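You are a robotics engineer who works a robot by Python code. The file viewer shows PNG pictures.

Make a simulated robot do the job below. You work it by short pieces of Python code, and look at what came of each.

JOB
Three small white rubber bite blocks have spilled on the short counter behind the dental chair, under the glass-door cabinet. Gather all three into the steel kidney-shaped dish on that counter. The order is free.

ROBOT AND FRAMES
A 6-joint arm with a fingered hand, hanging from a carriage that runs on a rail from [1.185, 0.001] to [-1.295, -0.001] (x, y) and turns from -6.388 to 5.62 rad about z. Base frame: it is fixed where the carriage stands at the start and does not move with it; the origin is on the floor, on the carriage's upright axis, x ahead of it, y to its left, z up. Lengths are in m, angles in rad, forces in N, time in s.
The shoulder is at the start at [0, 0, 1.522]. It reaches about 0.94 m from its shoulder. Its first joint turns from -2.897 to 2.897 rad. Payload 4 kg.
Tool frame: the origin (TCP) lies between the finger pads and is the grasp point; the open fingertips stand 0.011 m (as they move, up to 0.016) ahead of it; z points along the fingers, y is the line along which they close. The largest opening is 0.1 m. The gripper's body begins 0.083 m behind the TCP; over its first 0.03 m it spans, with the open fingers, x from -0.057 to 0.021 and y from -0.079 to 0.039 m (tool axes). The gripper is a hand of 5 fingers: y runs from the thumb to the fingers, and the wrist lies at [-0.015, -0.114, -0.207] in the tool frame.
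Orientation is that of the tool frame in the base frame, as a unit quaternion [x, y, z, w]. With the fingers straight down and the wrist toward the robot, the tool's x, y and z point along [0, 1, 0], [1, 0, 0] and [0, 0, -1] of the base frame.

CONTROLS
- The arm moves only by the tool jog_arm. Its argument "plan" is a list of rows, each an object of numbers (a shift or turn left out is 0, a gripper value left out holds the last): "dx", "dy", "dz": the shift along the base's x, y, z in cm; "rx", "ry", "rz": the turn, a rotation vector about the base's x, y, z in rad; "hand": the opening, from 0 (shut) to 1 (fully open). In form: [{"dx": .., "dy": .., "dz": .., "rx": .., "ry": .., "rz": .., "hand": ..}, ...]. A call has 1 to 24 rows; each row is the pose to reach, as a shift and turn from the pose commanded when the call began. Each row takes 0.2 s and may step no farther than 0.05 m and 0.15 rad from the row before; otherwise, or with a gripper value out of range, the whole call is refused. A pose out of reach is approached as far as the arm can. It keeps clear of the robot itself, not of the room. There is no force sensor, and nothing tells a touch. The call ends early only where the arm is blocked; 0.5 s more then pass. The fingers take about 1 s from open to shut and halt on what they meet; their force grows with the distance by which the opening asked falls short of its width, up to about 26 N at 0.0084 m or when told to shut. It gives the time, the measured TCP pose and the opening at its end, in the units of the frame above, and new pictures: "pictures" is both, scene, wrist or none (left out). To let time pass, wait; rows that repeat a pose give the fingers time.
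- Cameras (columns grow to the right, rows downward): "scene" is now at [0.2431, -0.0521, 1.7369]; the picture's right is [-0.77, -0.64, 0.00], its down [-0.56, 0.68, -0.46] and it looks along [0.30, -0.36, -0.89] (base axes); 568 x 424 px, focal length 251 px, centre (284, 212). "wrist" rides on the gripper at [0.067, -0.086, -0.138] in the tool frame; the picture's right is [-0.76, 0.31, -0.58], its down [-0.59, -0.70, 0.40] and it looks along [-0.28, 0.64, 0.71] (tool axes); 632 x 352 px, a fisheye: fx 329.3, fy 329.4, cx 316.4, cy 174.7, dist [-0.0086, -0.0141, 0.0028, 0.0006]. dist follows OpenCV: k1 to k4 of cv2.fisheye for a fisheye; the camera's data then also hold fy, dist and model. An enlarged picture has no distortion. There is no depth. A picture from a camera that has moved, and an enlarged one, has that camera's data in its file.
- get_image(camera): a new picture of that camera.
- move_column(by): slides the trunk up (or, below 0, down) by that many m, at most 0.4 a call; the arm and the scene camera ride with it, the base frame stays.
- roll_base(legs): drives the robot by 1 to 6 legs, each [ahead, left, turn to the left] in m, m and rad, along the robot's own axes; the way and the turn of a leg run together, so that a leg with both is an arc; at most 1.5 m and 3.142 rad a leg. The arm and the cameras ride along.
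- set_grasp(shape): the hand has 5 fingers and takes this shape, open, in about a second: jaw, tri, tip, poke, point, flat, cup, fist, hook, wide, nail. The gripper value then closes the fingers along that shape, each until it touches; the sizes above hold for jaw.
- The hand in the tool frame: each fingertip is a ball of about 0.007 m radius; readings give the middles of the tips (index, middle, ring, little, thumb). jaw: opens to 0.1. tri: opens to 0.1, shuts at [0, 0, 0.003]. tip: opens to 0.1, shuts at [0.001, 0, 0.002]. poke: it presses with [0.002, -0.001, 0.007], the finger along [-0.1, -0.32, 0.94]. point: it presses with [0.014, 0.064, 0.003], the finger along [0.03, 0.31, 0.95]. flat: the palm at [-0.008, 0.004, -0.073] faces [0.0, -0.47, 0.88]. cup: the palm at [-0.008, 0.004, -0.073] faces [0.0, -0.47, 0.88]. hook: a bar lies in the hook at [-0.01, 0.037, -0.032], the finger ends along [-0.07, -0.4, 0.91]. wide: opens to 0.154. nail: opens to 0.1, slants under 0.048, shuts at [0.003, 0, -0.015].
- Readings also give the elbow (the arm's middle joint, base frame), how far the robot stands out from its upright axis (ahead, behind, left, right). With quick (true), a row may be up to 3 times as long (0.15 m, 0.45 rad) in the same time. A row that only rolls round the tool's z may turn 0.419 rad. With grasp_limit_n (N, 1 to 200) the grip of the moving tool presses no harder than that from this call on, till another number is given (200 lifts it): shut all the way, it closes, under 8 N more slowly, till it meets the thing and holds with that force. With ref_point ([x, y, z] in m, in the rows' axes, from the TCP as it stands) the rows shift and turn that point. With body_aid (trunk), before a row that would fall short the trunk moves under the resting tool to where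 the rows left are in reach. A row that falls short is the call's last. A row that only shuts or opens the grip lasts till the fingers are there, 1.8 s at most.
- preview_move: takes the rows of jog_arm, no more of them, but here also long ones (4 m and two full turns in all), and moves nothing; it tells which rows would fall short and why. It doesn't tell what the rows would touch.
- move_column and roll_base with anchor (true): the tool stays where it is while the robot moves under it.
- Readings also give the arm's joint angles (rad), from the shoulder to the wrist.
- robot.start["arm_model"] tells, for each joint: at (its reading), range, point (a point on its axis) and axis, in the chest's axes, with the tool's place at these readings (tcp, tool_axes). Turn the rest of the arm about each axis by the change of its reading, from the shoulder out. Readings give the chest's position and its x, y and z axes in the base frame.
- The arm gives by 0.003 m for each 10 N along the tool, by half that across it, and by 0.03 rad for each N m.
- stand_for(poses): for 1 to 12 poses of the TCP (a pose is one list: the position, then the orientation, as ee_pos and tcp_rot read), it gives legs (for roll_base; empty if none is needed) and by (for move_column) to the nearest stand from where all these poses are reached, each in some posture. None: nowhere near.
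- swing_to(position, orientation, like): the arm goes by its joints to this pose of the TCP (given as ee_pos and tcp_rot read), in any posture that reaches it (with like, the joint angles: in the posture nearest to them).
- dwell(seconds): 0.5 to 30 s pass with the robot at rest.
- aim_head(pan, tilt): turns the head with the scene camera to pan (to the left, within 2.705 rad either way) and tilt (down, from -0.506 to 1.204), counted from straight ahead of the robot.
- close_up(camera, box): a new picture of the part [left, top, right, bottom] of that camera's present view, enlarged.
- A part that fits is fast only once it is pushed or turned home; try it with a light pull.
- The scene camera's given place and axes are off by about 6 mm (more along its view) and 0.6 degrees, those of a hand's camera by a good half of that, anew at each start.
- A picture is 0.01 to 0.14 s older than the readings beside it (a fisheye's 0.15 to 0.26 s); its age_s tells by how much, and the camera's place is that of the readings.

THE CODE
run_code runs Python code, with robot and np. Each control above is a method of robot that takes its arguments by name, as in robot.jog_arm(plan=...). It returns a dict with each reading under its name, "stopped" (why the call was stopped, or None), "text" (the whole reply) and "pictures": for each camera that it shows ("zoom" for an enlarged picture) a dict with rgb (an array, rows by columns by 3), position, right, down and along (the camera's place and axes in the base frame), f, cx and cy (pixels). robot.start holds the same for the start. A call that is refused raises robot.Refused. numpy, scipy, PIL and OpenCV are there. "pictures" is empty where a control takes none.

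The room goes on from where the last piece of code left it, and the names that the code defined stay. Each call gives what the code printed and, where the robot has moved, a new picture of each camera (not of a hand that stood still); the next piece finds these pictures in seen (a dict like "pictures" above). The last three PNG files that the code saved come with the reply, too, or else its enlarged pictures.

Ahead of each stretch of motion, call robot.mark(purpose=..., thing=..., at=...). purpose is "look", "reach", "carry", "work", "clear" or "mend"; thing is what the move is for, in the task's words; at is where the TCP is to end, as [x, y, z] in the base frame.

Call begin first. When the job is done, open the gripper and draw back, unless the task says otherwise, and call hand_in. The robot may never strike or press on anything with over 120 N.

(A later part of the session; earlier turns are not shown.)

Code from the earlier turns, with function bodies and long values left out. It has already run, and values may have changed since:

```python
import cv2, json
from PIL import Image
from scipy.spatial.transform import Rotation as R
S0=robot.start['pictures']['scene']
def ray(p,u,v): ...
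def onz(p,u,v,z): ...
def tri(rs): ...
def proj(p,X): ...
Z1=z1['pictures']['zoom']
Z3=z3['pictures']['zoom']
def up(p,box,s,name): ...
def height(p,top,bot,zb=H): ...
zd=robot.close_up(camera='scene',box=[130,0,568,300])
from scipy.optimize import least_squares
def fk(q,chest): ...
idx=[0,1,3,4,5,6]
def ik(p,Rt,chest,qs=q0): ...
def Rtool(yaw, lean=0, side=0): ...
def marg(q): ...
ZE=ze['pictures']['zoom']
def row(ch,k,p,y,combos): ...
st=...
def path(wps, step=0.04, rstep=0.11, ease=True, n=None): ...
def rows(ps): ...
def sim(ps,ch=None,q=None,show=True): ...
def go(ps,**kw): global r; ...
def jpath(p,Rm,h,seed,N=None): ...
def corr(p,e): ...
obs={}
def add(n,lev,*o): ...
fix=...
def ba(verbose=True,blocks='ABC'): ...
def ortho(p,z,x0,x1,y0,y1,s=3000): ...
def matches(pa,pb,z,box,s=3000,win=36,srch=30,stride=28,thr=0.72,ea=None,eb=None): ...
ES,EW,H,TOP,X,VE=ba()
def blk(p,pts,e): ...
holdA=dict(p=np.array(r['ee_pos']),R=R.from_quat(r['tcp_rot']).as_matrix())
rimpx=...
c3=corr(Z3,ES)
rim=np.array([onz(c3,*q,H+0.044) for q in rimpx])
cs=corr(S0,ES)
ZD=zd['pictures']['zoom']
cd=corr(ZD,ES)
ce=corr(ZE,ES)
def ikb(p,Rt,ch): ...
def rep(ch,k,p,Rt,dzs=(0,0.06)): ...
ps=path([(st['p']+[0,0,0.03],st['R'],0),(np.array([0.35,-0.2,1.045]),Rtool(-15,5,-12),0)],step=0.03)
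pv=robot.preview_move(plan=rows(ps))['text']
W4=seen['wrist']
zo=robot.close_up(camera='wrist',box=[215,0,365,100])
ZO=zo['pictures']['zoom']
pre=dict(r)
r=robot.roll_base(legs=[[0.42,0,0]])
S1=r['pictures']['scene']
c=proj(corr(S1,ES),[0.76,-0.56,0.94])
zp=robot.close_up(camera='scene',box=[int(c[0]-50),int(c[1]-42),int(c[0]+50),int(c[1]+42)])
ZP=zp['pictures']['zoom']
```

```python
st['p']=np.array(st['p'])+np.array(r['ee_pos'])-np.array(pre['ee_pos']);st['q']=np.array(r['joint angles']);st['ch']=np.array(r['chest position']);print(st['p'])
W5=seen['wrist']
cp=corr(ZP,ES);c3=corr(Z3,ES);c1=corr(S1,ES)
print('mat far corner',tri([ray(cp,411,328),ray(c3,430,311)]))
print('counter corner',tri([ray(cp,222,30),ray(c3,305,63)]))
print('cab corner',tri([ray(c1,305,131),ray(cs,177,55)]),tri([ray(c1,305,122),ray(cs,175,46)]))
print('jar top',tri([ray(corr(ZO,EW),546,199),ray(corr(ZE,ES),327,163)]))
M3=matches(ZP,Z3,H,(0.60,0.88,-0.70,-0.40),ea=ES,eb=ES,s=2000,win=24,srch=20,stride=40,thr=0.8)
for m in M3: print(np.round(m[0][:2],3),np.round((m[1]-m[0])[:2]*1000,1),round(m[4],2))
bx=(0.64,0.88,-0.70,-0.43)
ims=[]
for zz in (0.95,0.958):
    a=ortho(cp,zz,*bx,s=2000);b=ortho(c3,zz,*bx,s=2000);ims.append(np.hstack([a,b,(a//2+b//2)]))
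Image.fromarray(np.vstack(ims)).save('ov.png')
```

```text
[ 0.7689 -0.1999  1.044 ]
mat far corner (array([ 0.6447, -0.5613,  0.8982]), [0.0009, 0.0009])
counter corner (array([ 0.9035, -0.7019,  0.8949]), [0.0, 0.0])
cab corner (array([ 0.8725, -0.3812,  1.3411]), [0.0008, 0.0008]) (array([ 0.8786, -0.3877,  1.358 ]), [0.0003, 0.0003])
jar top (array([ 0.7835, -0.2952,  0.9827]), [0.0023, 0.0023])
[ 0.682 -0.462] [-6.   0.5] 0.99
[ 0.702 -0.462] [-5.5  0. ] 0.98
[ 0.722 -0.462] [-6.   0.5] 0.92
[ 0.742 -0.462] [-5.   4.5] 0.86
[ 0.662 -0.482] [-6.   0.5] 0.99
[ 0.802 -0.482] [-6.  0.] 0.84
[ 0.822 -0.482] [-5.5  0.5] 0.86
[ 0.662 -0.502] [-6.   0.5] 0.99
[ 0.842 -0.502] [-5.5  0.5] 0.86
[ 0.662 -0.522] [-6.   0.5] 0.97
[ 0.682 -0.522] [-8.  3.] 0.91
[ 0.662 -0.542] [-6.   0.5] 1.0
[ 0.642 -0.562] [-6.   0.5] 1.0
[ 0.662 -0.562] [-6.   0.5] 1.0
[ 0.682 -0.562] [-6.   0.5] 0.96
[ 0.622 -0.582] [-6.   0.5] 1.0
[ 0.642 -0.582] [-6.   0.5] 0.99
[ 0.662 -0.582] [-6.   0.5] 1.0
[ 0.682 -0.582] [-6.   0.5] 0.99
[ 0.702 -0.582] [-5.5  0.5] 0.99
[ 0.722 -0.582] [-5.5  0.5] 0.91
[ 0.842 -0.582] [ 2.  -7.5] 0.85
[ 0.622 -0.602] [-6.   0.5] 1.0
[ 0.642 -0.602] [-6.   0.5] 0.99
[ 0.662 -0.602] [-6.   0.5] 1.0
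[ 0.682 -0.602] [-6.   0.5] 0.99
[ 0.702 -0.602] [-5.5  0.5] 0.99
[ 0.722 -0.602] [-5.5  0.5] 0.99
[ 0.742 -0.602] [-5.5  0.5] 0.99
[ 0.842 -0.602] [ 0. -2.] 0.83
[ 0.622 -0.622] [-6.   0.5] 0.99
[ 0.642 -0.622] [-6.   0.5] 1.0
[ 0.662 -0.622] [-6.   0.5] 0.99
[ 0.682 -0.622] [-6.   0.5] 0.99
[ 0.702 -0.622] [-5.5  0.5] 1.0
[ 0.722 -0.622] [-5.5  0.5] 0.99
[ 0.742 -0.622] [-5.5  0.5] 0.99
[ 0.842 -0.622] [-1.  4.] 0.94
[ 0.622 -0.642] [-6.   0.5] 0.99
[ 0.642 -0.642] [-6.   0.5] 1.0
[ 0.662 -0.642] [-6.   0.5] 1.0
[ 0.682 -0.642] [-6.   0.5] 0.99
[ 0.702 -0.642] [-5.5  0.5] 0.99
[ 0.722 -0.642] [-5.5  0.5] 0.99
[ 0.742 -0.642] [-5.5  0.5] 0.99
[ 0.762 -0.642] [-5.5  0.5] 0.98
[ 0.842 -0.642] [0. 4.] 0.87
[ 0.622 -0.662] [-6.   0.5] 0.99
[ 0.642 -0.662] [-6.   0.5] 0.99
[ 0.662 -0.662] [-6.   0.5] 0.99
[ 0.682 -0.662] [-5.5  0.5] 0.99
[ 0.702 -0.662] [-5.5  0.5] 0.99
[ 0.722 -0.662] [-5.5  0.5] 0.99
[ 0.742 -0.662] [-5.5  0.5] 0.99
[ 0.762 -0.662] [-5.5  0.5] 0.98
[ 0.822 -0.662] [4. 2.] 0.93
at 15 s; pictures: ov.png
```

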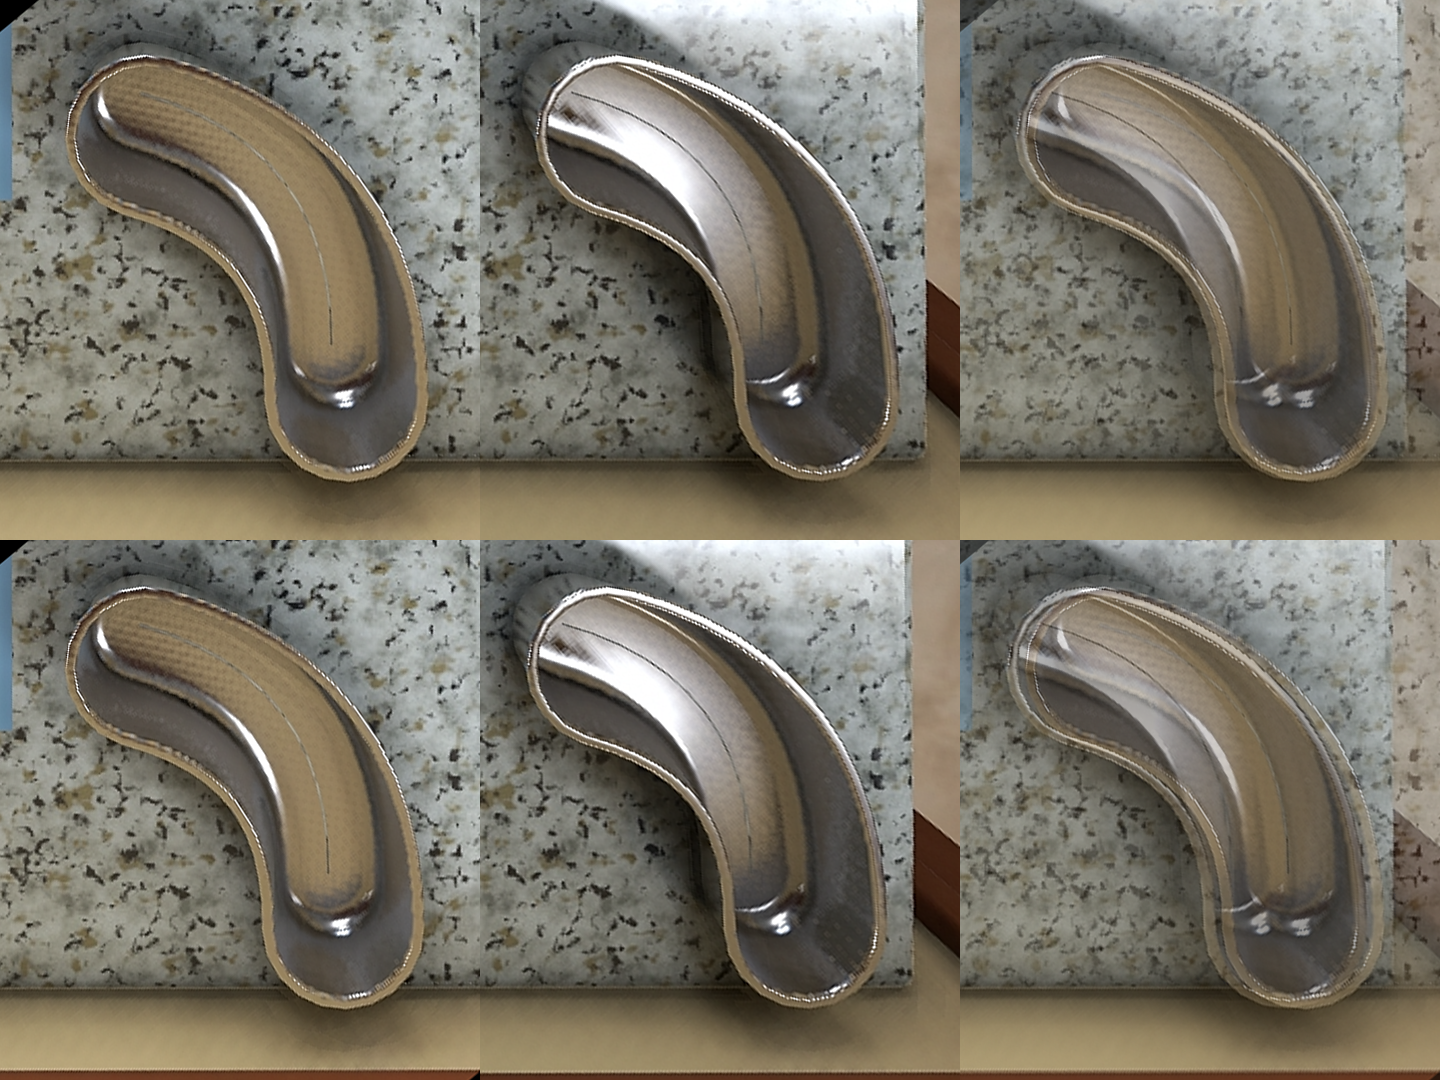

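```python
zq=robot.close_up(camera='scene',box=[240,170,540,424]);ZQ=zq['pictures']['zoom']
def good(M,thr=0.9,tol=0.003):
    M=[m for m in M if m[4]>thr]
    if len(M)<4: return M
    P=np.array([np.r_[m[0][:2],1] for m in M]);D=np.array([(m[1]-m[0])[:2] for m in M]);keep=np.linalg.norm(D-np.median(D,0),axis=1)<0.006
    for _ in range(3):
        C=np.linalg.lstsq(P[keep],D[keep],rcond=None)[0];keep=np.linalg.norm(P@C-D,axis=1)<0.0009
    return [m for m,k in zip(M,keep) if k]
M3g=good(M3,0.95)
M4=good(matches(W5,Z1,H,(0.66,0.90,-0.30,-0.15),ea=EW,eb=ES,s=2000,win=24,srch=24,stride=24,thr=0.7),0.75)
M5=good(matches(W4,Z1,H,(0.33,0.90,-0.32,-0.15),ea=EW,eb=ES,s=2000,win=24,srch=24,stride=30,thr=0.7),0.75)
M6=good(matches(ZQ,ZD,H,(0.14,0.62,-0.69,-0.15),ea=ES,eb=ES,s=1000,win=20,srch=14,stride=30,thr=0.7),0.75)
for M in (M3g,M4,M5,M6):
    print(len(M))
    for m in M[::max(1,len(M)//8)]: print(np.round(m[0][:2],3),np.round((m[1]-m[0])[:2]*1000,1),round(m[4],2))
```

```text
44
[ 0.682 -0.462] [-6.   0.5] 0.99
[ 0.662 -0.542] [-6.   0.5] 1.0
[ 0.642 -0.582] [-6.   0.5] 0.99
[ 0.642 -0.602] [-6.   0.5] 0.99
[ 0.742 -0.602] [-5.5  0.5] 0.99
[ 0.702 -0.622] [-5.5  0.5] 1.0
[ 0.662 -0.642] [-6.   0.5] 1.0
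[ 0.762 -0.642] [-5.5  0.5] 0.98
[ 0.702 -0.662] [-5.5  0.5] 0.99
66
[ 0.708 -0.174] [ 0.  -1.5] 0.97
[ 0.804 -0.174] [-0.5 -1.5] 0.98
[ 0.78  -0.186] [-0.5 -1. ] 0.99
[ 0.756 -0.198] [-0.5 -1. ] 0.98
[ 0.852 -0.198] [ 0. -1.] 0.99
[ 0.768 -0.222] [ 0. -1.] 0.99
[ 0.732 -0.246] [ 0.5 -1. ] 0.96
[ 0.828 -0.246] [ 0.  -1.5] 0.9
[ 0.744 -0.27 ] [ 0.5 -0.5] 0.97
56
[ 0.459 -0.174] [2. 0.] 0.94
[ 0.654 -0.174] [5.5 1.5] 0.9
[ 0.489 -0.189] [2.5 0. ] 0.96
[ 0.474 -0.204] [2.5 0. ] 0.95
[ 0.669 -0.219] [6.5 1. ] 0.92
[ 0.684 -0.249] [7. 1.] 0.91
[ 0.714 -0.264] [8.5 0.5] 0.86
[ 0.744 -0.279] [8.5 1. ] 0.84
54
[ 0.264 -0.184] [-6.  1.] 0.98
[ 0.174 -0.244] [-6.  1.] 0.98
[ 0.174 -0.574] [-6.  0.] 0.98
[ 0.354 -0.574] [-6.  0.] 0.98
[ 0.534 -0.574] [-5.  0.] 0.98
[ 0.294 -0.604] [-6.  0.] 0.99
[ 0.474 -0.604] [-6.  0.] 0.97
[ 0.234 -0.634] [-6.  0.] 0.99
[ 0.414 -0.634] [-6.  0.] 0.98
at 15 s; pictures: 050_zoom.png
```

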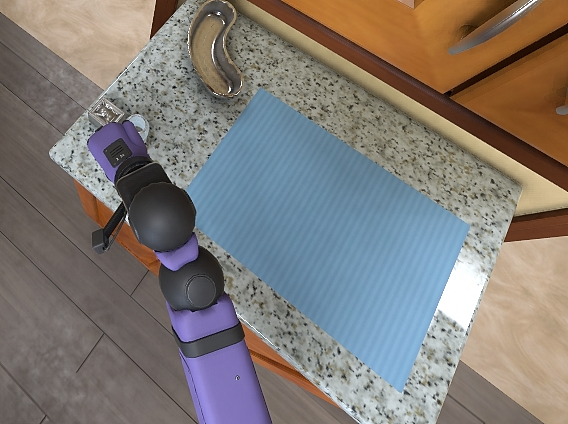

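```python
for k in [n for n in obs if n.startswith('h')]: del obs[k]
for j,(M,a,b,ka,kb,n) in enumerate([(M3g,ZP,Z3,'s','s',5),(M4,W5,Z1,'w','s',9),(M5,W4,Z1,'w','s',9),(M6,ZQ,ZD,'s','s',6)]):
    for i,m in enumerate(M[::max(1,len(M)//n)]): add('h%d_%d'%(j,i),'bot',(ka,a,*m[2]),(kb,b,*m[3]))
def ba2(sodo=0.003):
    names=list(obs);x0=list(ES)+list(EW)+[H,TOP,0,0]
    key=lambda p:tuple(np.round(np.r_[p['position'],p['along']],3))
    views=[]
    for n in names:
        for k,p,u,v in obs[n][1]:
            if (k,key(p)) not in views: views.append((k,key(p)))
    post=[key(S1),key(W5)]+postkeys
    x0+=[0]*6*len(views);off=len(x0)
    for n in names:
        lev,o=obs[n];x0+=list(onz(o[0][1],o[0][2],o[0][3],{'top':.942,'bot':.91}[lev])) if lev else list(tri([ray(*a[1:]) for a in o])[0])
    def f(x):
        E={'s':x[:6],'w':x[6:12]};res=list(x[:6]/[.004,.004,.007,.007,.007,.007])+list(x[6:12]/[.0022,.0022,.0035,.004,.004,.004])+list(x[14:16]/[sodo,0.001]);cache={}
        V=x[16:off].reshape(-1,6)
        for v,e in zip(views,V): res+=list(e/([.001,.001,.001,.003,.003,.003] if v[0]=='w' else [.0007,.0007,.0007,.001,.001,.001]))
        X=dict(zip(names,x[off:].reshape(-1,3)))
        for k,p,P,u,v in fix: res+=list((proj(corr(p,E[k]),P)-[u,v])/(p['f']*0.0012/0.19))
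        for n in names:
            lev,o=obs[n]
            for k,p,u,v in o:
                if id(p) not in cache:
                    c=corr(p,E[k]+V[views.index((k,key(p)))])
                    if key(p) not in post: c['position']=c['position']+[x[14],x[15],0]
                    cache[id(p)]=c
                c=cache[id(p)];dist=np.linalg.norm(X[n]-c['position'])
                sg=np.hypot(0.0015 if k=='w' else 0.0007,0.0004/dist)*p['f']
                res+=list((proj(c,X[n])-[u,v])/max(sg,0.5))
            if lev: res.append((X[n][2]-(x[13] if lev=='top' else x[12]))/0.0003)
            if n.endswith('b') and n[:-1] in X: res+=list((X[n][:2]-X[n[:-1]][:2])/0.0004)
        return np.array(res)
    s=least_squares(f,np.array(x0,float),x_scale=0.003,max_nfev=15)
    x=s.x;X=dict(zip(names,x[off:].reshape(-1,3)))
    print('rms',np.sqrt(np.mean(s.fun**2)),'scene',x[:6],'wrist',x[6:12],'H,top,odo',x[12:16]);print(x[16:off].reshape(-1,6))
    sd=np.sqrt(np.diag(np.linalg.inv(s.jac.T@s.jac)));print('sd',sd[12:16],sd[-3:])
    for k in 'ABC':
        P=np.array([X[k+str(i)] for i in range(8)]);w=(P[0]+P[7])/2;nn=(P[3]+P[4])/2;d=w-nn
        print(k,'mid',(w+nn)/2,'len',np.linalg.norm(d),'yaw',np.degrees(np.arctan2(d[1],d[0])))
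    VE={v:(x[:6] if v[0]=='s' else x[6:12])+e for v,e in zip(views,x[16:off].reshape(-1,6))}
    return x[:6],x[6:12],x[12],x[13],X,VE
postkeys=[]
ES,EW,H,TOP,X,VE=ba2()
key=lambda p:tuple(np.round(np.r_[p['position'],p['along']],3))
cp=corr(ZP,VE[('s',key(ZP))])
bx=(0.64,0.88,-0.70,-0.43)
ims=[]
for zz in (H+0.043,H+0.002):
    a=ortho(cp,zz,*bx,s=3000).copy()
    for x in np.arange(0.66,0.88,0.02): cv2.line(a,(int((x-bx[0])*3000),0),(int((x-bx[0])*3000),809),(255,0,0),1);cv2.putText(a,'%.2f'%x,(int((x-bx[0])*3000)-16,12),0,0.42,(255,255,0),1)
    for y in np.arange(-0.68,-0.43,0.02): cv2.line(a,(0,int((bx[3]-y)*3000)),(720,int((bx[3]-y)*3000)),(255,0,0),1);cv2.putText(a,'%.2f'%y,(0,int((bx[3]-y)*3000)),0,0.42,(255,255,0),1)
    ims.append(a)
Image.fromarray(np.hstack(ims)).save('ov.png')
```

```text
rms 0.6519623336093279 scene [ 0.0078  0.0065 -0.0032 -0.0102 -0.0057  0.0012] wrist [ 0.0008 -0.0008  0.0032 -0.0031  0.0027  0.0019] H,top,odo [0.911  0.9421 0.0021 0.0002]
[[-0.0001 -0.0001  0.0001  0.0004 -0.0008  0.    ]
 [-0.0004 -0.0015  0.0017 -0.0043 -0.0027 -0.0001]
 [-0.0004  0.0004 -0.0006 -0.0019 -0.0004  0.0016]
 [ 0.0011  0.0015 -0.0007 -0.0023  0.0042  0.    ]
 [ 0.0004  0.0003 -0.0001 -0.0006  0.0007  0.    ]
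 [ 0.0002 -0.0005  0.0006  0.0016  0.0009  0.0005]
 [-0.0003 -0.0001 -0.0008  0.0052 -0.0004 -0.0009]]
sd [0.0021 0.002  0.0021 0.0009] [0.0029 0.0037 0.0021]
A mid [ 0.4135 -0.1749  0.942 ] len 0.03182724699218715 yaw 12.391232199721019
B mid [ 0.5853 -0.1868  0.9421] len 0.03165421684019064 yaw 28.877743051552514
C mid [ 0.7039 -0.2017  0.942 ] len 0.03192519414517389 yaw 0.42171638010879264
at 15 s; pictures: ov.png
```

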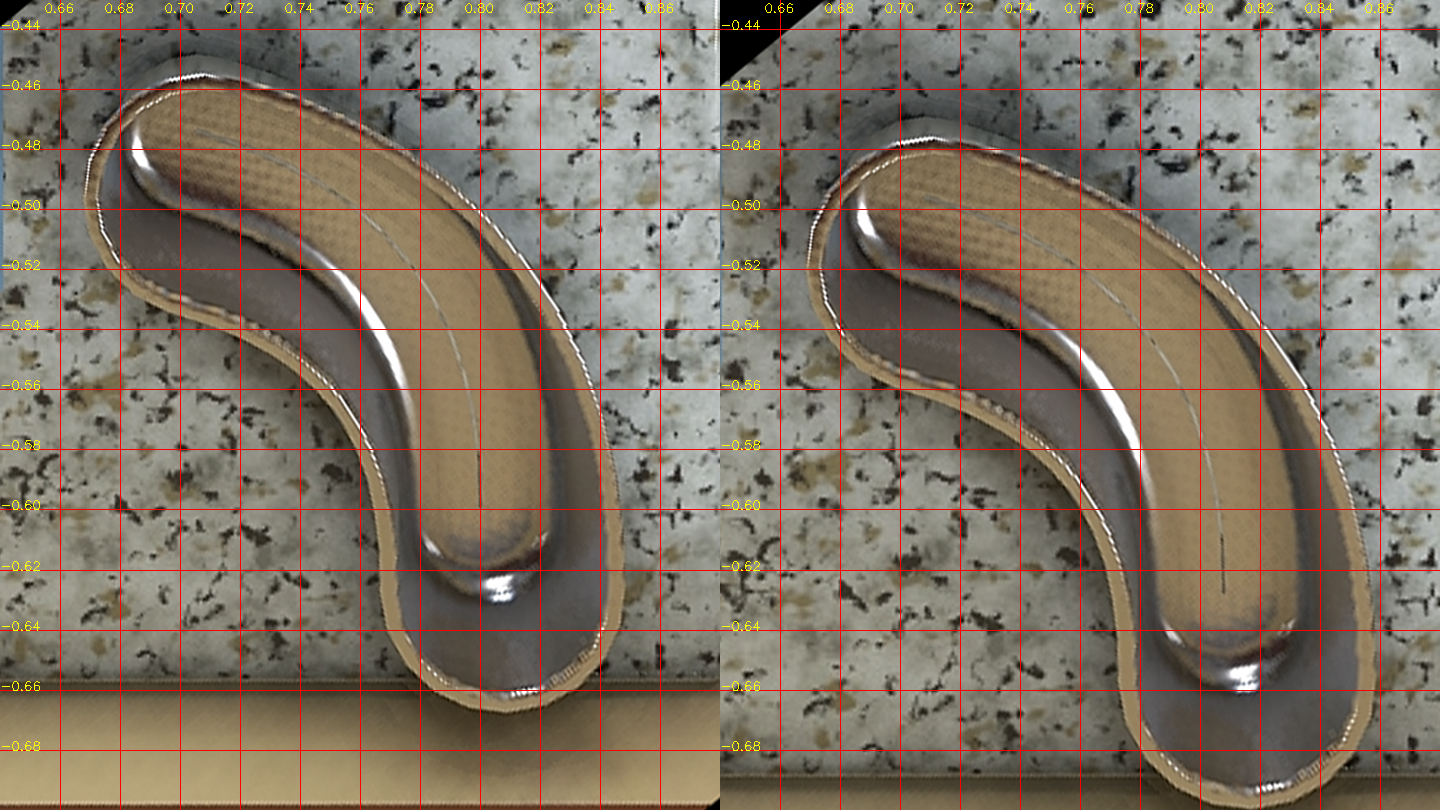

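```python
def clear(ps,q=None):
    q=st['q'] if q is None else q;m=9
    for p,Rm,h in ps:
        q,e=ik(p,Rm,st['ch'],q);pts=fk(q,st['ch'])[2]
        chain=[pts[1],pts[3],pts[4],pts[5],pts[6]]
        for a,b in zip(chain[:-1],chain[1:]):
            for t in np.linspace(0,1,8):
                x=a+(b-a)*t;m=min(m,np.hypot(max(0,x[1]+0.375),max(0,1.33-x[2]))-0.055)
    return m
RD3=Rtool(-76,6,-13)
D3=np.array([0.807,-0.600,0.9365])
ps=path([(np.array([0.774,-0.34,1.042]),Rtool(-38,5,-12),0),(np.array([0.792,-0.50,1.012]),Rtool(-62,6,-13),0),(D3+[0,0,0.055],RD3,0)])
q=sim(ps);sim([(D3,RD3,0)],q=q);print('cabinet clearance',clear(ps))
print(robot.preview_move(plan=rows(ps+[(D3+[0,0,0.025],RD3,0),(D3,RD3,0)]))['text'])
```

```text
[ 0.769 -0.222  1.044] 0.0 e0.000 [ 0.58 -0.2   2.15 -0.02 -1.19 -0.3 ] elb [0.39 0.02 1.15] [ 0.59 -0.11  1.21] [ 0.65 -0.15  1.24]
[ 0.77  -0.247  1.044] 0.0 e0.000 [ 0.58 -0.16  2.12  0.12 -1.2  -0.37] elb [0.4  0.01 1.15] [ 0.6  -0.12  1.21] [ 0.66 -0.17  1.24]
[ 0.771 -0.277  1.043] 0.0 e0.000 [ 0.58 -0.11  2.07  0.28 -1.19 -0.46] elb [0.42 0.   1.15] [ 0.62 -0.13  1.21] [ 0.67 -0.19  1.24]
[ 0.773 -0.313  1.043] 0.0 e0.000 [ 0.59 -0.03  1.99  0.44 -1.18 -0.54] elb [ 0.44 -0.01  1.15] [ 0.64 -0.15  1.21] [ 0.68 -0.22  1.24]
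[ 0.775 -0.354  1.041] 0.0 e0.000 [ 0.62  0.06  1.89  0.58 -1.15 -0.61] elb [ 0.47 -0.03  1.15] [ 0.67 -0.18  1.21] [ 0.69 -0.25  1.24]
[ 0.779 -0.399  1.035] 0.0 e0.000 [ 0.65  0.16  1.74  0.67 -1.09 -0.61] elb [ 0.5  -0.06  1.16] [ 0.69 -0.21  1.21] [ 0.71 -0.28  1.23]
[ 0.785 -0.444  1.025] 0.0 e0.000 [ 0.68  0.27  1.56  0.71 -1.01 -0.56] elb [ 0.52 -0.08  1.17] [ 0.72 -0.24  1.2 ] [ 0.73 -0.32  1.22]
[ 0.79  -0.486  1.015] 0.0 e0.000 [ 0.71  0.38  1.36  0.72 -0.93 -0.48] elb [ 0.55 -0.11  1.19] [ 0.74 -0.28  1.2 ] [ 0.75 -0.35  1.21]
[ 0.795 -0.522  1.008] 0.0 e0.000 [ 0.74  0.49  1.16  0.71 -0.85 -0.4 ] elb [ 0.57 -0.14  1.21] [ 0.76 -0.31  1.19] [ 0.77 -0.39  1.2 ]
[ 0.799 -0.553  1.001] 0.0 e0.000 [ 0.76  0.6   0.95  0.7  -0.77 -0.3 ] elb [ 0.59 -0.17  1.24] [ 0.77 -0.34  1.19] [ 0.78 -0.41  1.19]
[ 0.803 -0.578  0.996] 0.0 e0.000 [ 0.78  0.72  0.7   0.67 -0.68 -0.2 ] elb [ 0.61 -0.19  1.27] [ 0.79 -0.36  1.2 ] [ 0.79 -0.44  1.19]
[ 0.807 -0.6    0.992] 0.0 e0.000 [ 0.8   0.97  0.18  0.59 -0.47  0.  ] elb [ 0.65 -0.24  1.34] [ 0.79 -0.39  1.21] [ 0.81 -0.46  1.18]
[ 0.807 -0.6    0.936] 0 e0.021 [ 0.83  0.89  0.2   0.49 -0.37  0.06] elb [ 0.63 -0.23  1.32] [ 0.77 -0.38  1.17] [ 0.78 -0.45  1.14]
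cabinet clearance 0.026410452756504464
would fall short: row 13, 14 (row 13: the arm is stretched; short by 0.027 m and 0.0 rad; the last pose is in reach with the trunk moved by -0.15 m; with body_aid the robot looks for a place from which the rows are in reach)
fingertips at the last pose, as now bent (base frame): [[0.818, -0.618, 0.934], [0.802, -0.62, 0.937], [0.79, -0.578, 0.993], [0.784, -0.582, 1.003], [0.801, -0.578, 0.932]]
at 15 s; pictures: scene, wrist
```

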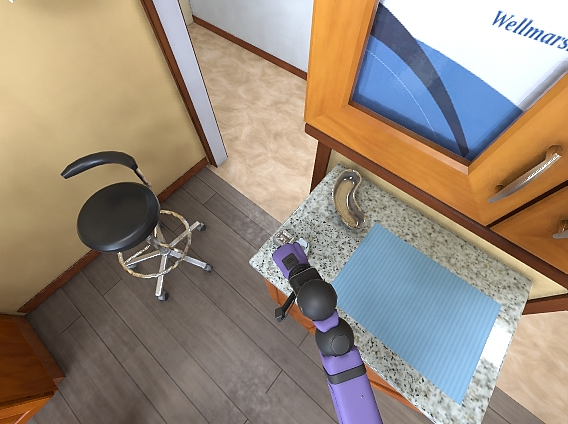

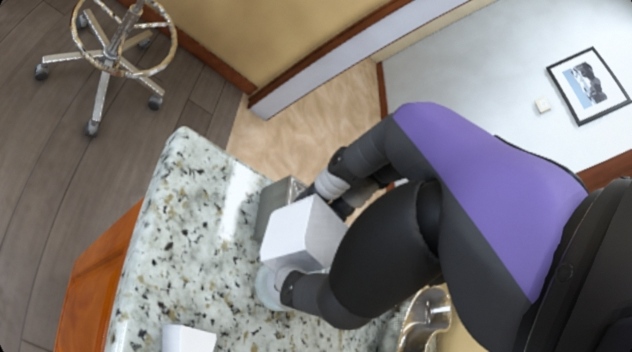

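```python
for p in ([0.802,-0.585,0.9365],[0.799,-0.578,0.9365]):
    for y,l,s in [(-60,6,-12),(-60,10,-12),(-65,10,-12),(-55,8,-12),(-65,10,-8)]:
        rep(st['ch'],str((p[1],y,l,s)),p,Rtool(y,l,s),dzs=(0,))
print(np.round(holdA['R'],3),np.round(Rtool(10,5,-12),3))
```

```text
(-0.585, -60, 6, -12) | e0.000 m0.50 [ 0.88  0.72  0.53  0.32 -0.49 -0.16] elb[-0.21  1.27] w[-0.38  1.15]
(-0.585, -60, 10, -12) | e0.000 m0.58 [ 0.88  0.66  0.61  0.32 -0.44 -0.15] elb[-0.2   1.25] w[-0.37  1.14]
(-0.585, -65, 10, -12) | e0.000 m0.48 [ 0.85  0.71  0.51  0.41 -0.41 -0.09] elb[-0.2   1.27] w[-0.37  1.14]
(-0.585, -55, 8, -12) | e0.000 m0.61 [ 0.92  0.65  0.64  0.23 -0.49 -0.2 ] elb[-0.2   1.25] w[-0.38  1.15]
(-0.585, -65, 10, -8) | e0.000 m0.57 [ 0.88  0.66  0.6   0.33 -0.46 -0.06] elb[-0.2   1.25] w[-0.37  1.14]
(-0.578, -60, 6, -12) | e0.000 m0.59 [ 0.88  0.67  0.63  0.33 -0.53 -0.17] elb[-0.2   1.25] w[-0.38  1.15]
(-0.578, -60, 10, -12) | e0.000 m0.65 [ 0.87  0.61  0.69  0.33 -0.48 -0.16] elb[-0.19  1.24] w[-0.36  1.14]
(-0.578, -65, 10, -12) | e0.000 m0.57 [ 0.84  0.66  0.61  0.42 -0.45 -0.11] elb[-0.19  1.25] w[-0.36  1.14]
(-0.578, -55, 8, -12) | e0.000 m0.68 [ 0.91  0.61  0.71  0.23 -0.52 -0.21] elb[-0.19  1.24] w[-0.38  1.14]
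(-0.578, -65, 10, -8) | e0.000 m0.65 [ 0.88  0.62  0.68  0.34 -0.49 -0.07] elb[-0.19  1.24] w[-0.37  1.14]
[[-0.157  0.98   0.122]
 [ 0.966  0.179 -0.188]
 [-0.206  0.088 -0.974]] [[-0.152  0.981  0.12 ]
 [ 0.966  0.173 -0.19 ]
 [-0.207  0.087 -0.974]]
at 15 s; pictures: none, as the robot has not moved
```

```python
RD3=Rtool(-63,6,-12);D3=np.array([0.803,-0.587,0.9365])
ps=path([(np.array([0.774,-0.34,1.042]),Rtool(-35,5,-12),0),(np.array([0.791,-0.50,1.012]),Rtool(-54,6,-12),0),(D3+[0,0,0.055],RD3,0)])
q=sim(ps,show=False);sim([(D3,RD3,0)],q=q);print('cabinet clearance',clear(ps+[(D3,RD3,0)]))
pv=robot.preview_move(plan=rows(ps+[(D3+[0,0,0.025],RD3,0),(D3,RD3,0)]))['text'];print(pv)
if pv.startswith('every'):
    robot.mark(purpose='carry',thing='first bite block to the kidney dish',at=D3.tolist())
    go(ps)
    W6=robot.get_image(camera='wrist')['pictures']['wrist']
    zr=robot.close_up(camera='wrist',box=[150,120,400,352]);ZR=zr['pictures']['zoom']
    rimo=np.array([(0.708,-0.455),(0.74,-0.462),(0.78,-0.484),(0.81,-0.514),(0.835,-0.556),(0.846,-0.60),(0.846,-0.636),(0.832,-0.66),(0.81,-0.668),(0.783,-0.66),(0.768,-0.635),(0.765,-0.60),(0.754,-0.572),(0.735,-0.552),(0.70,-0.538),(0.677,-0.525),(0.668,-0.497),(0.68,-0.468)])
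    cl=np.array([(0.709,-0.497),(0.735,-0.505),(0.76,-0.518),(0.78,-0.538),(0.796,-0.564),(0.805,-0.595),(0.808,-0.628)])
    def ovl(Z,e,name='ov.png'):
        im=Z['rgb'].copy();c=corr(Z,e)
        for P,zz,col in ((rimo,H+0.043,(255,0,0)),(cl,H+0.002,(0,255,0))):
            for p_ in P:
                u=proj(c,[*p_,zz]);cv2.circle(im,(int(u[0]+.5),int(u[1]+.5)),3,col,-1)
        Image.fromarray(im).save(name)
    ovl(ZR,EW)
```

```text
[ 0.803 -0.587  0.936] 0 e0.000 [ 0.87  0.77  0.43  0.36 -0.45 -0.11] elb [ 0.6  -0.22  1.28] [ 0.74 -0.38  1.16] [ 0.77 -0.45  1.13]
cabinet clearance 0.06714186581270287
every row is in reach
fingertips at the last pose, as now bent (base frame): [[0.817, -0.602, 0.934], [0.803, -0.608, 0.937], [0.781, -0.57, 0.993], [0.775, -0.575, 1.003], [0.792, -0.567, 0.932]]
clock: 18.0
ee_pos: [0.8021, -0.5877, 0.9929]
tcp_rot: [0.967, 0.229, -0.086, 0.074]
gripper_width: 0.0261
shape: tri
fingertips: [[0.0075, 0.0188, 0.004], [-0.0091, 0.0161, 0.0039], [-0.0217, -0.0193, -0.0551], [-0.0324, -0.0163, -0.0626], [0.0009, -0.0245, 0.0026]]
joint angles: [0.866, 0.654, 0.0, 0.826, 0.428, -0.716, -0.237]
elbow: [0.5846, -0.1945, 1.2507]
joints allow a turn about the tool's z of: [0.349, -0.873]
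trunk travel left (down, up): [-0.476, 0.124]
robot x, y, heading: [0.4215, 0.0005, -0.003]
stands out: [0.437, 0.1, 0.1, 0.638]
chest position: [0.4183, 0.0001, 1.5226]
chest axes: [[1.0, 0.0, 0.0], [0.0, 1.0, 0.0], [0.0, 0.0, 1.0]]
head pan, tilt: [-0.88, 1.089]
err [-0.0009 -0.0007  0.0014] [ 0.0039 -0.0057  0.0051]
at 18 s; pictures: scene, wrist, ov.png
```

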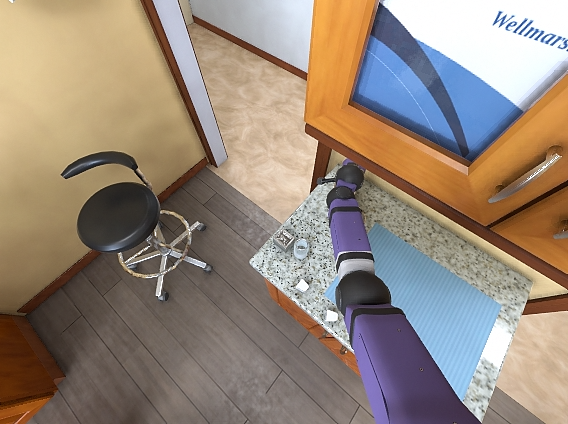

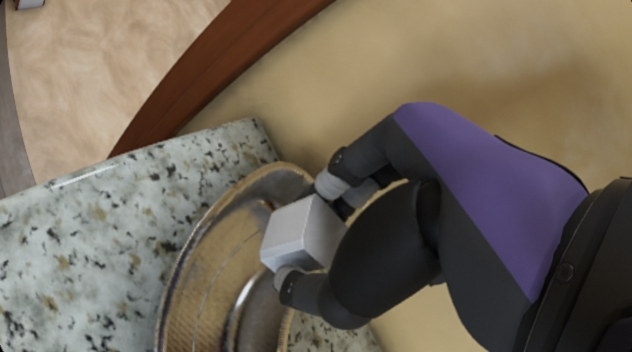

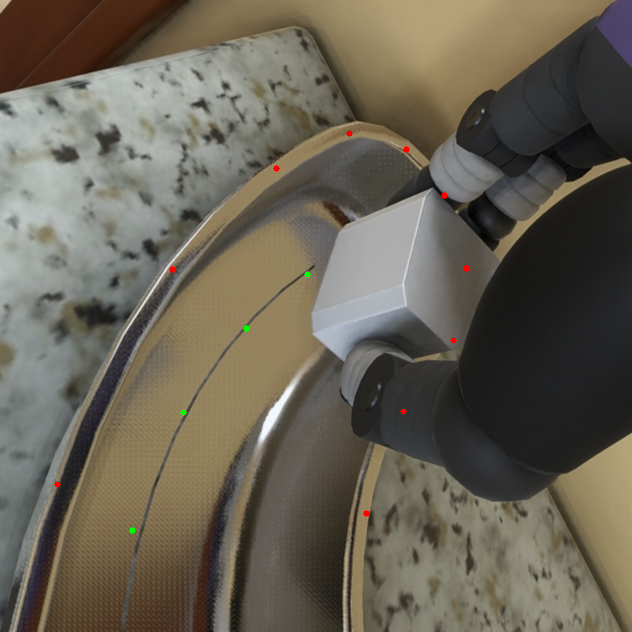

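```python
S2=seen['scene']
zs=robot.close_up(camera='scene',box=[285,270,350,330]);ZS=zs['pictures']['zoom']
zt=robot.close_up(camera='wrist',box=[0,110,290,352]);ZT=zt['pictures']['zoom']
M7=good(matches(W6,ZP,H,(0.80,0.93,-0.70,-0.47),ea=EW,eb=VE[('s',key(ZP))],s=2000,win=18,srch=16,stride=14,thr=0.7),0.75)
for m in M7[::max(1,len(M7)//12)]: print(np.round(m[0][:2],3),np.round((m[1]-m[0])[:2]*1000,1),round(m[4],2))
postkeys=[key(W6),key(S2)]
for i,m in enumerate(M7[::max(1,len(M7)//10)]): add('k%d'%i,'bot',('w',W6,*m[2]),('s',ZP,*m[3]))
add('lineend',None,('w',ZR,314,266),('s',ZP,269,135))
ES,EW,H,TOP,X,VE=ba2();print(X['lineend'])
```

```text
[ 0.817 -0.487] [-1.5  4. ] 0.99
[ 0.852 -0.494] [-2.  4.] 0.99
[ 0.887 -0.501] [-2.  4.] 0.94
[ 0.845 -0.515] [-2.  4.] 0.99
[ 0.824 -0.529] [-1.5  4. ] 0.89
[ 0.88  -0.536] [-2.   4.5] 0.99
[ 0.88 -0.55] [-2.   4.5] 0.99
[ 0.894 -0.564] [-2.   4.5] 1.0
[ 0.88  -0.585] [-2.   4.5] 1.0
[ 0.866 -0.606] [-2.   4.5] 0.99
[ 0.887 -0.62 ] [-2.   4.5] 0.99
[ 0.866 -0.641] [-1.5  5. ] 0.84
[ 0.873 -0.662] [-2.  5.] 0.97
rms 0.6183833810942537 scene [ 0.0074  0.0059 -0.0069 -0.0088 -0.0047  0.0007] wrist [ 0.0008 -0.0004  0.0032 -0.0028  0.0031  0.0016] H,top,odo [0.9099 0.9412 0.0001 0.    ]
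[[-0.0001  0.      0.0001  0.0002 -0.0007  0.    ]
 [-0.0003 -0.0014  0.0018 -0.0048 -0.0027 -0.0003]
 [-0.0005  0.0003 -0.0006 -0.0012 -0.0007  0.0016]
 [ 0.0011  0.0017 -0.0006 -0.0028  0.0041  0.    ]
 [ 0.0003  0.0002 -0.0001 -0.0004  0.0006 -0.    ]
 [ 0.0005 -0.0006  0.0007  0.0019  0.0017  0.0003]
 [-0.0001 -0.     -0.0007  0.0051  0.0001 -0.0008]
 [-0.0003  0.0004 -0.0003 -0.0007 -0.0006  0.0001]]
sd [0.0017 0.0016 0.0017 0.0008] [0.0013 0.0028 0.003 ]
A mid [ 0.4118 -0.176   0.9412] len 0.031986817086335 yaw 12.40141328020752
B mid [ 0.5846 -0.188   0.9412] len 0.03183016556145716 yaw 28.90036683537008
C mid [ 0.7039 -0.203   0.9412] len 0.032104160149323796 yaw 0.444212292336792
[ 0.8087 -0.629   0.9155]
at 18 s; pictures: 058_zoom.png, 059_zoom.png
```

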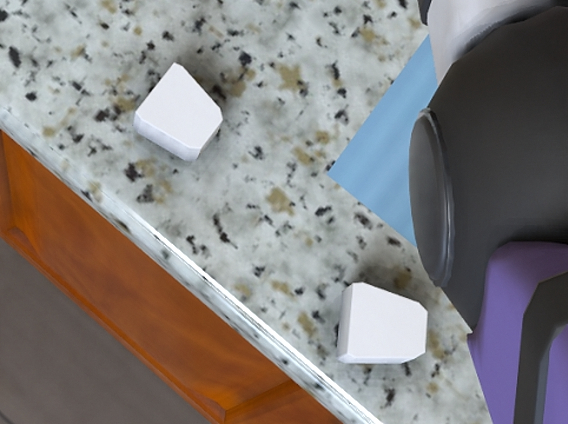

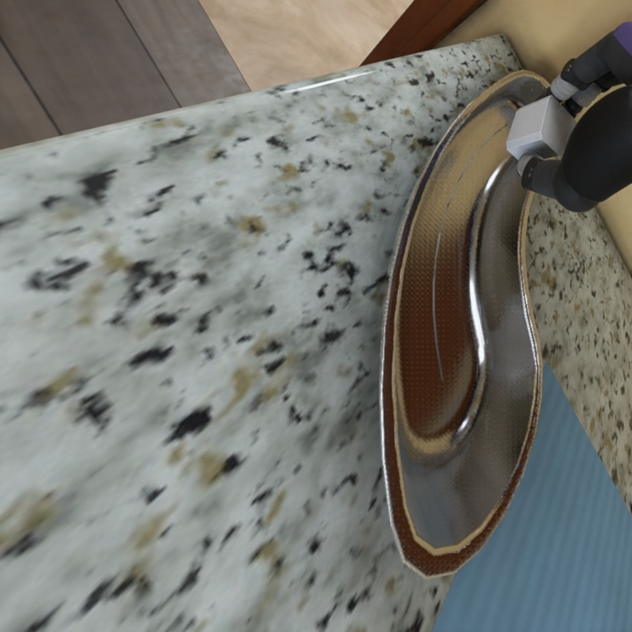

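```python
D3=np.array([0.805,-0.588,0.937])
ps=path([(D3,RD3,0)],step=0.016)
pv=robot.preview_move(plan=rows(ps))['text'];print(pv)
if pv.startswith('every'):
    go(ps)
    zi=robot.close_up(camera='wrist',box=[200,120,420,340]);ZI=zi['pictures']['zoom'];ovl(ZI,EW)
```

```text
every row is in reach
fingertips at the last pose, as now bent (base frame): [[0.819, -0.603, 0.935], [0.804, -0.608, 0.938], [0.784, -0.571, 0.994], [0.777, -0.576, 1.004], [0.794, -0.568, 0.933]]
clock: 19.2
ee_pos: [0.8042, -0.588, 0.9394]
tcp_rot: [0.967, 0.228, -0.086, 0.074]
gripper_width: 0.0261
shape: tri
fingertips: [[0.0075, 0.0188, 0.004], [-0.0091, 0.0161, 0.0039], [-0.0217, -0.0193, -0.0551], [-0.0324, -0.0163, -0.0626], [0.0009, -0.0245, 0.0026]]
joint angles: [0.873, 0.77, 0.0, 0.431, 0.349, -0.456, -0.113]
elbow: [0.6021, -0.2151, 1.2815]
joints allow a turn about the tool's z of: [0.0, -0.524]
trunk travel left (down, up): [-0.476, 0.124]
robot x, y, heading: [0.4215, 0.0005, -0.003]
stands out: [0.438, 0.1, 0.1, 0.638]
chest position: [0.4183, 0.0001, 1.5226]
chest axes: [[1.0, 0.0, 0.0], [0.0, 1.0, 0.0], [0.0, 0.0, 1.0]]
head pan, tilt: [-0.88, 1.089]
err [-0.0008  0.      0.0024] [ 0.0037 -0.0058  0.0032]
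at 19 s; pictures: scene, wrist, ov.png
```

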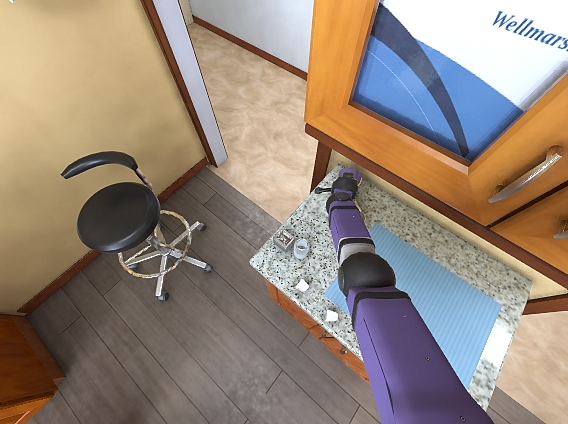

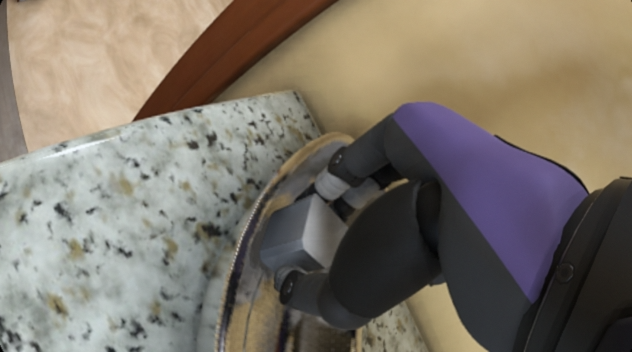

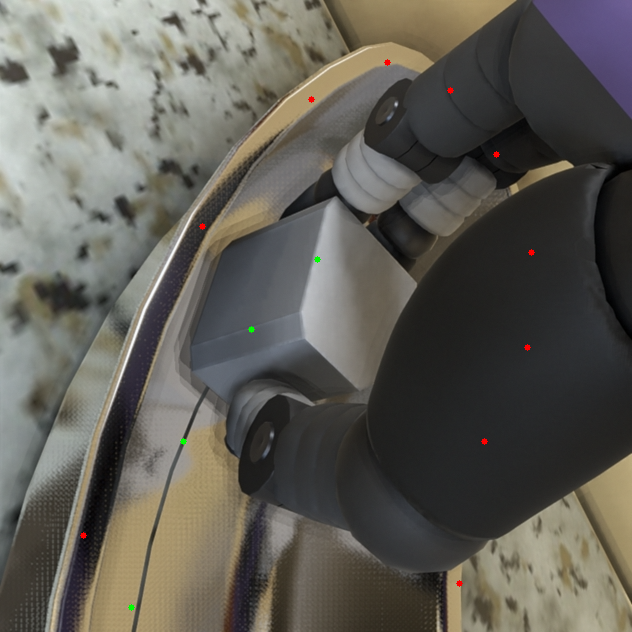

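```python
robot.mark(purpose='clear',thing='first bite block',at=(D3+[-0.004,0.008,0.058]).tolist())
p0=st['p'].copy()
go([(p0,RD3,0.45),(p0+[0,0,0.012],RD3,0.45),(p0+[0,0,0.035],RD3,0.45),(p0+[-0.004,0.008,0.058],RD3,0.45)])
c2=corr(ZS,VE[('s',key(ZP))])
PB=blk(ZS,[(360,282),(367,283),(420,303),(427,311),(425,349),(417,358),(356,357),(347,353)][::1],ES)
gB=np.array([0.585,-0.188,0.932])
for l,s in [(5,-5),(8,-5),(8,-8),(5,0)]: rep(st['ch'],str((l,s)),gB,Rtool(-61,l,s),dzs=(0,0.05))
RB=Rtool(-61,7,-5)
ps=path([(np.array([0.70,-0.41,1.01]),Rtool(-58,7,-6),0.55),(gB+[0,0,0.045],RB,0.6)])
q=sim(ps);sim([(gB,RB,0)],q=q);print(robot.preview_move(plan=rows(ps+[(gB+[0,0,0.02],RB,.6),(gB,RB,.6)]))['text'])
```

```text
clock: 21.4
ee_pos: [0.8, -0.5807, 0.9947]
tcp_rot: [0.967, 0.229, -0.086, 0.074]
gripper_width: 0.0455
shape: tri
fingertips: [[0.0093, 0.03, 0.0042], [-0.0089, 0.0299, 0.0038], [-0.0243, -0.0172, -0.0413], [-0.0332, -0.0153, -0.0495], [-0.0002, -0.0306, 0.003]]
joint angles: [0.859, 0.618, 0.0, 0.901, 0.447, -0.75, -0.258]
elbow: [0.581, -0.1858, 1.2428]
joints allow a turn about the tool's z of: [0.524, -0.873]
trunk travel left (down, up): [-0.476, 0.124]
robot x, y, heading: [0.4215, 0.0005, -0.003]
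stands out: [0.433, 0.1, 0.1, 0.637]
chest position: [0.4183, 0.0001, 1.5226]
chest axes: [[1.0, 0.0, 0.0], [0.0, 1.0, 0.0], [0.0, 0.0, 1.0]]
head pan, tilt: [-0.88, 1.089]
err [-0.001  -0.0007 -0.0003] [ 0.0039 -0.0057  0.0051]
[[ 0.6042 -0.1946]
 [ 0.6017 -0.1961]
 [ 0.5801 -0.2039]
 [ 0.576  -0.2032]
 [ 0.5684 -0.1904]
 [ 0.569  -0.1854]
 [ 0.5887 -0.1696]
 [ 0.5925 -0.1685]]
mid [ 0.5853 -0.1892  0.9412] len 0.030248436890997005 yaw 30.285761013658874 wide 0.0286367462899764
(5, -5) | e0.000 m0.42 [ 0.03 -0.59  2.07  1.04 -0.79 -0.01] elb[0.01 1.19] w[-0.    1.13] | e0.000 m0.15 [-0.04 -0.57  2.24  1.31 -0.86 -0.27] elb[-0.01  1.19] w[0.   1.18]
(8, -5) | e0.000 m0.33 [-0.09 -0.61  2.04  1.13 -0.73  0.05] elb[-0.02  1.2 ] w[0.01 1.13] | e0.000 m0.10 [-0.15 -0.6   2.22  1.36 -0.79 -0.2 ] elb[-0.03  1.19] w[0.01 1.17]
(8, -8) | e0.000 m0.18 [-0.17 -0.56  2.02  1.29 -0.75 -0.04] elb[-0.03  1.19] w[0.01 1.12] | e0.002 m0.00 [-0.18 -0.55  2.21  1.47 -0.79 -0.3 ] elb[-0.03  1.19] w[0.02 1.17]
(5, 0) | e0.000 m0.47 [ 0.31 -0.65  2.09  0.67 -0.74  0.12] elb[0.06 1.2 ] w[-0.02  1.14] | e0.000 m0.31 [ 0.19 -0.65  2.26  0.9  -0.86 -0.04] elb[0.04 1.21] w[-0.01  1.18]
[ 0.789 -0.56   0.999] 0.46 e0.000 [ 0.85  0.53  1.07  0.46 -0.82 -0.29] elb [ 0.56 -0.16  1.22] [ 0.73 -0.35  1.19] [ 0.75 -0.43  1.19]
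[ 0.775 -0.539  1.002] 0.48 e0.000 [ 0.86  0.43  1.23  0.45 -0.88 -0.31] elb [ 0.54 -0.14  1.2 ] [ 0.71 -0.33  1.19] [ 0.73 -0.41  1.19]
[ 0.76  -0.513  1.005] 0.5 e0.000 [ 0.86  0.34  1.39  0.44 -0.94 -0.32] elb [ 0.52 -0.12  1.18] [ 0.69 -0.31  1.19] [ 0.71 -0.39  1.2 ]
[ 0.741 -0.482  1.008] 0.52 e0.000 [ 0.87  0.23  1.55  0.41 -1.   -0.31] elb [ 0.5  -0.09  1.17] [ 0.66 -0.28  1.19] [ 0.68 -0.36  1.2 ]
[ 0.72  -0.446  1.009] 0.54 e0.000 [ 0.87  0.11  1.71  0.39 -1.03 -0.3 ] elb [ 0.47 -0.06  1.16] [ 0.63 -0.25  1.18] [ 0.66 -0.32  1.2 ]
[ 0.698 -0.407  1.01 ] 0.55 e0.000 [ 0.84 -0.01  1.85  0.41 -1.05 -0.3 ] elb [ 0.44 -0.03  1.15] [ 0.61 -0.21  1.18] [ 0.63 -0.29  1.2 ]
[ 0.676 -0.366  1.009] 0.56 e0.000 [ 0.8  -0.13  1.97  0.47 -1.05 -0.32] elb [0.41 0.01 1.15] [ 0.59 -0.17  1.18] [ 0.61 -0.25  1.2 ]
[ 0.655 -0.327  1.005] 0.58 e0.000 [ 0.74 -0.25  2.07  0.53 -1.02 -0.32] elb [0.38 0.04 1.15] [ 0.56 -0.13  1.18] [ 0.59 -0.21  1.2 ]
[ 0.636 -0.29   1.   ] 0.59 e0.000 [ 0.65 -0.35  2.14  0.61 -0.98 -0.31] elb [0.34 0.06 1.16] [ 0.54 -0.1   1.18] [ 0.57 -0.17  1.19]
[ 0.619 -0.258  0.994] 0.59 e0.000 [ 0.53 -0.45  2.18  0.73 -0.93 -0.28] elb [0.31 0.06 1.17] [ 0.53 -0.06  1.18] [ 0.55 -0.14  1.19]
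[ 0.606 -0.231  0.988] 0.6 e0.000 [ 0.36 -0.52  2.21  0.88 -0.88 -0.26] elb [0.28 0.05 1.18] [ 0.51 -0.04  1.17] [ 0.54 -0.11  1.18]
[ 0.595 -0.209  0.982] 0.6 e0.000 [ 0.15 -0.56  2.21  1.07 -0.84 -0.22] elb [0.25 0.03 1.19] [ 0.5  -0.01  1.17] [ 0.53 -0.09  1.17]
[ 0.585 -0.188  0.977] 0.6 e0.000 [-0.11 -0.59  2.21  1.32 -0.81 -0.19] elb [ 0.24 -0.02  1.19] [0.49 0.01 1.17] [ 0.52 -0.07  1.17]
[ 0.585 -0.188  0.932] 0 e0.000 [-0.04 -0.6   2.05  1.1  -0.75  0.03] elb [ 0.24 -0.01  1.2 ] [0.48 0.   1.13] [ 0.52 -0.07  1.12]
every row is in reach
fingertips at the last pose, as now bent (base frame): [[0.607, -0.211, 0.932], [0.591, -0.22, 0.934], [0.556, -0.18, 0.974], [0.549, -0.184, 0.983], [0.57, -0.163, 0.927]]
at 21 s; pictures: scene, wrist
```

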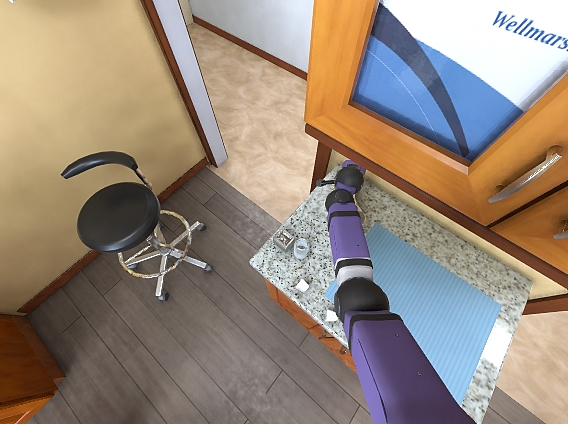

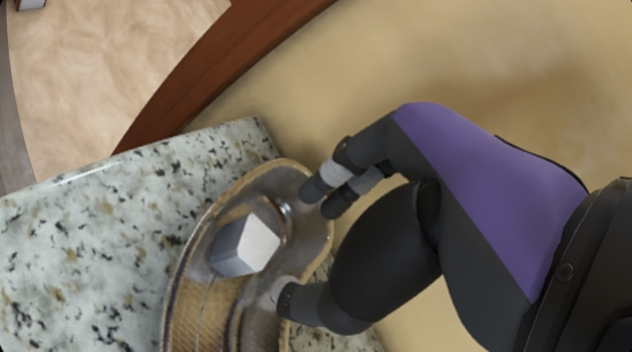

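```python
W7=seen['wrist']
RB=Rtool(-61,5,-3);gB=np.array([0.585,-0.188,0.932])
ps=path([(np.array([0.70,-0.41,1.005]),Rtool(-60,6,-6),0.55),(gB+[0,0,0.043],RB,0.6)])
q=sim(ps,show=False);sim([ps[-1],(gB,RB,0)],q=q);pv=robot.preview_move(plan=rows(ps+[(gB+[0,0,0.02],RB,.6),(gB,RB,.6)]))['text'];print(pv)
if pv.startswith('every'):
    robot.mark(purpose='reach',thing='second bite block',at=gB.tolist())
    go(ps)
    zm=robot.close_up(camera='wrist',box=[190,180,350,330]);ZM=zm['pictures']['zoom']
    im=ZM['rgb'].copy()
    for i in range(8):
        u=proj(corr(ZM,EW),X['B%d'%i]);print(i,u);cv2.circle(im,(int(u[0]+.5),int(u[1]+.5)),3,(255,0,0),1)
    Image.fromarray(im).save('ov.png')
```

```text
[ 0.585 -0.188  0.975] 0.6 e0.000 [ 0.04 -0.61  2.22  1.13 -0.86 -0.13] elb [0.24 0.01 1.2 ] [ 0.49 -0.    1.17] [ 0.52 -0.07  1.17]
[ 0.585 -0.188  0.932] 0 e0.000 [ 0.13 -0.62  2.08  0.91 -0.77  0.05] elb [0.24 0.02 1.2 ] [ 0.48 -0.01  1.13] [ 0.52 -0.07  1.13]
every row is in reach
fingertips at the last pose, as now bent (base frame): [[0.607, -0.211, 0.931], [0.591, -0.22, 0.932], [0.555, -0.182, 0.974], [0.548, -0.186, 0.982], [0.57, -0.163, 0.928]]
clock: 24.5
ee_pos: [0.5842, -0.1892, 0.9759]
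tcp_rot: [0.966, 0.252, -0.015, 0.049]
gripper_width: 0.0596
shape: tri
fingertips: [[0.0086, 0.0376, 0.0039], [-0.0085, 0.0365, 0.0039], [-0.0243, -0.0172, -0.0413], [-0.0332, -0.0153, -0.0495], [0.0006, -0.0376, 0.0033]]
joint angles: [0.065, -0.62, 0.0, 2.227, 1.096, -0.853, -0.129]
elbow: [0.2348, 0.0117, 1.2017]
joints allow a turn about the tool's z of: [0.0, 0.0]
trunk travel left (down, up): [-0.476, 0.124]
robot x, y, heading: [0.418, -0.0007, -0.0]
stands out: [0.313, 0.251, 0.094, 0.251]
chest position: [0.4184, 0.0001, 1.5226]
chest axes: [[1.0, 0.0, 0.0001], [0.0, 1.0, 0.0001], [-0.0001, -0.0001, 1.0]]
head pan, tilt: [-0.88, 1.089]
err [-0.0008 -0.0012  0.0009] [-0.0008  0.0014  0.0064]
0 [305.1537 163.4811]
1 [324.3322 170.3253]
2 [421.8127 262.2367]
3 [432.3698 288.1465]
4 [404.6323 371.1038]
5 [381.814  371.8363]
6 [256.4534 318.101 ]
7 [238.672  298.0505]
at 25 s; pictures: scene, wrist, ov.png
```

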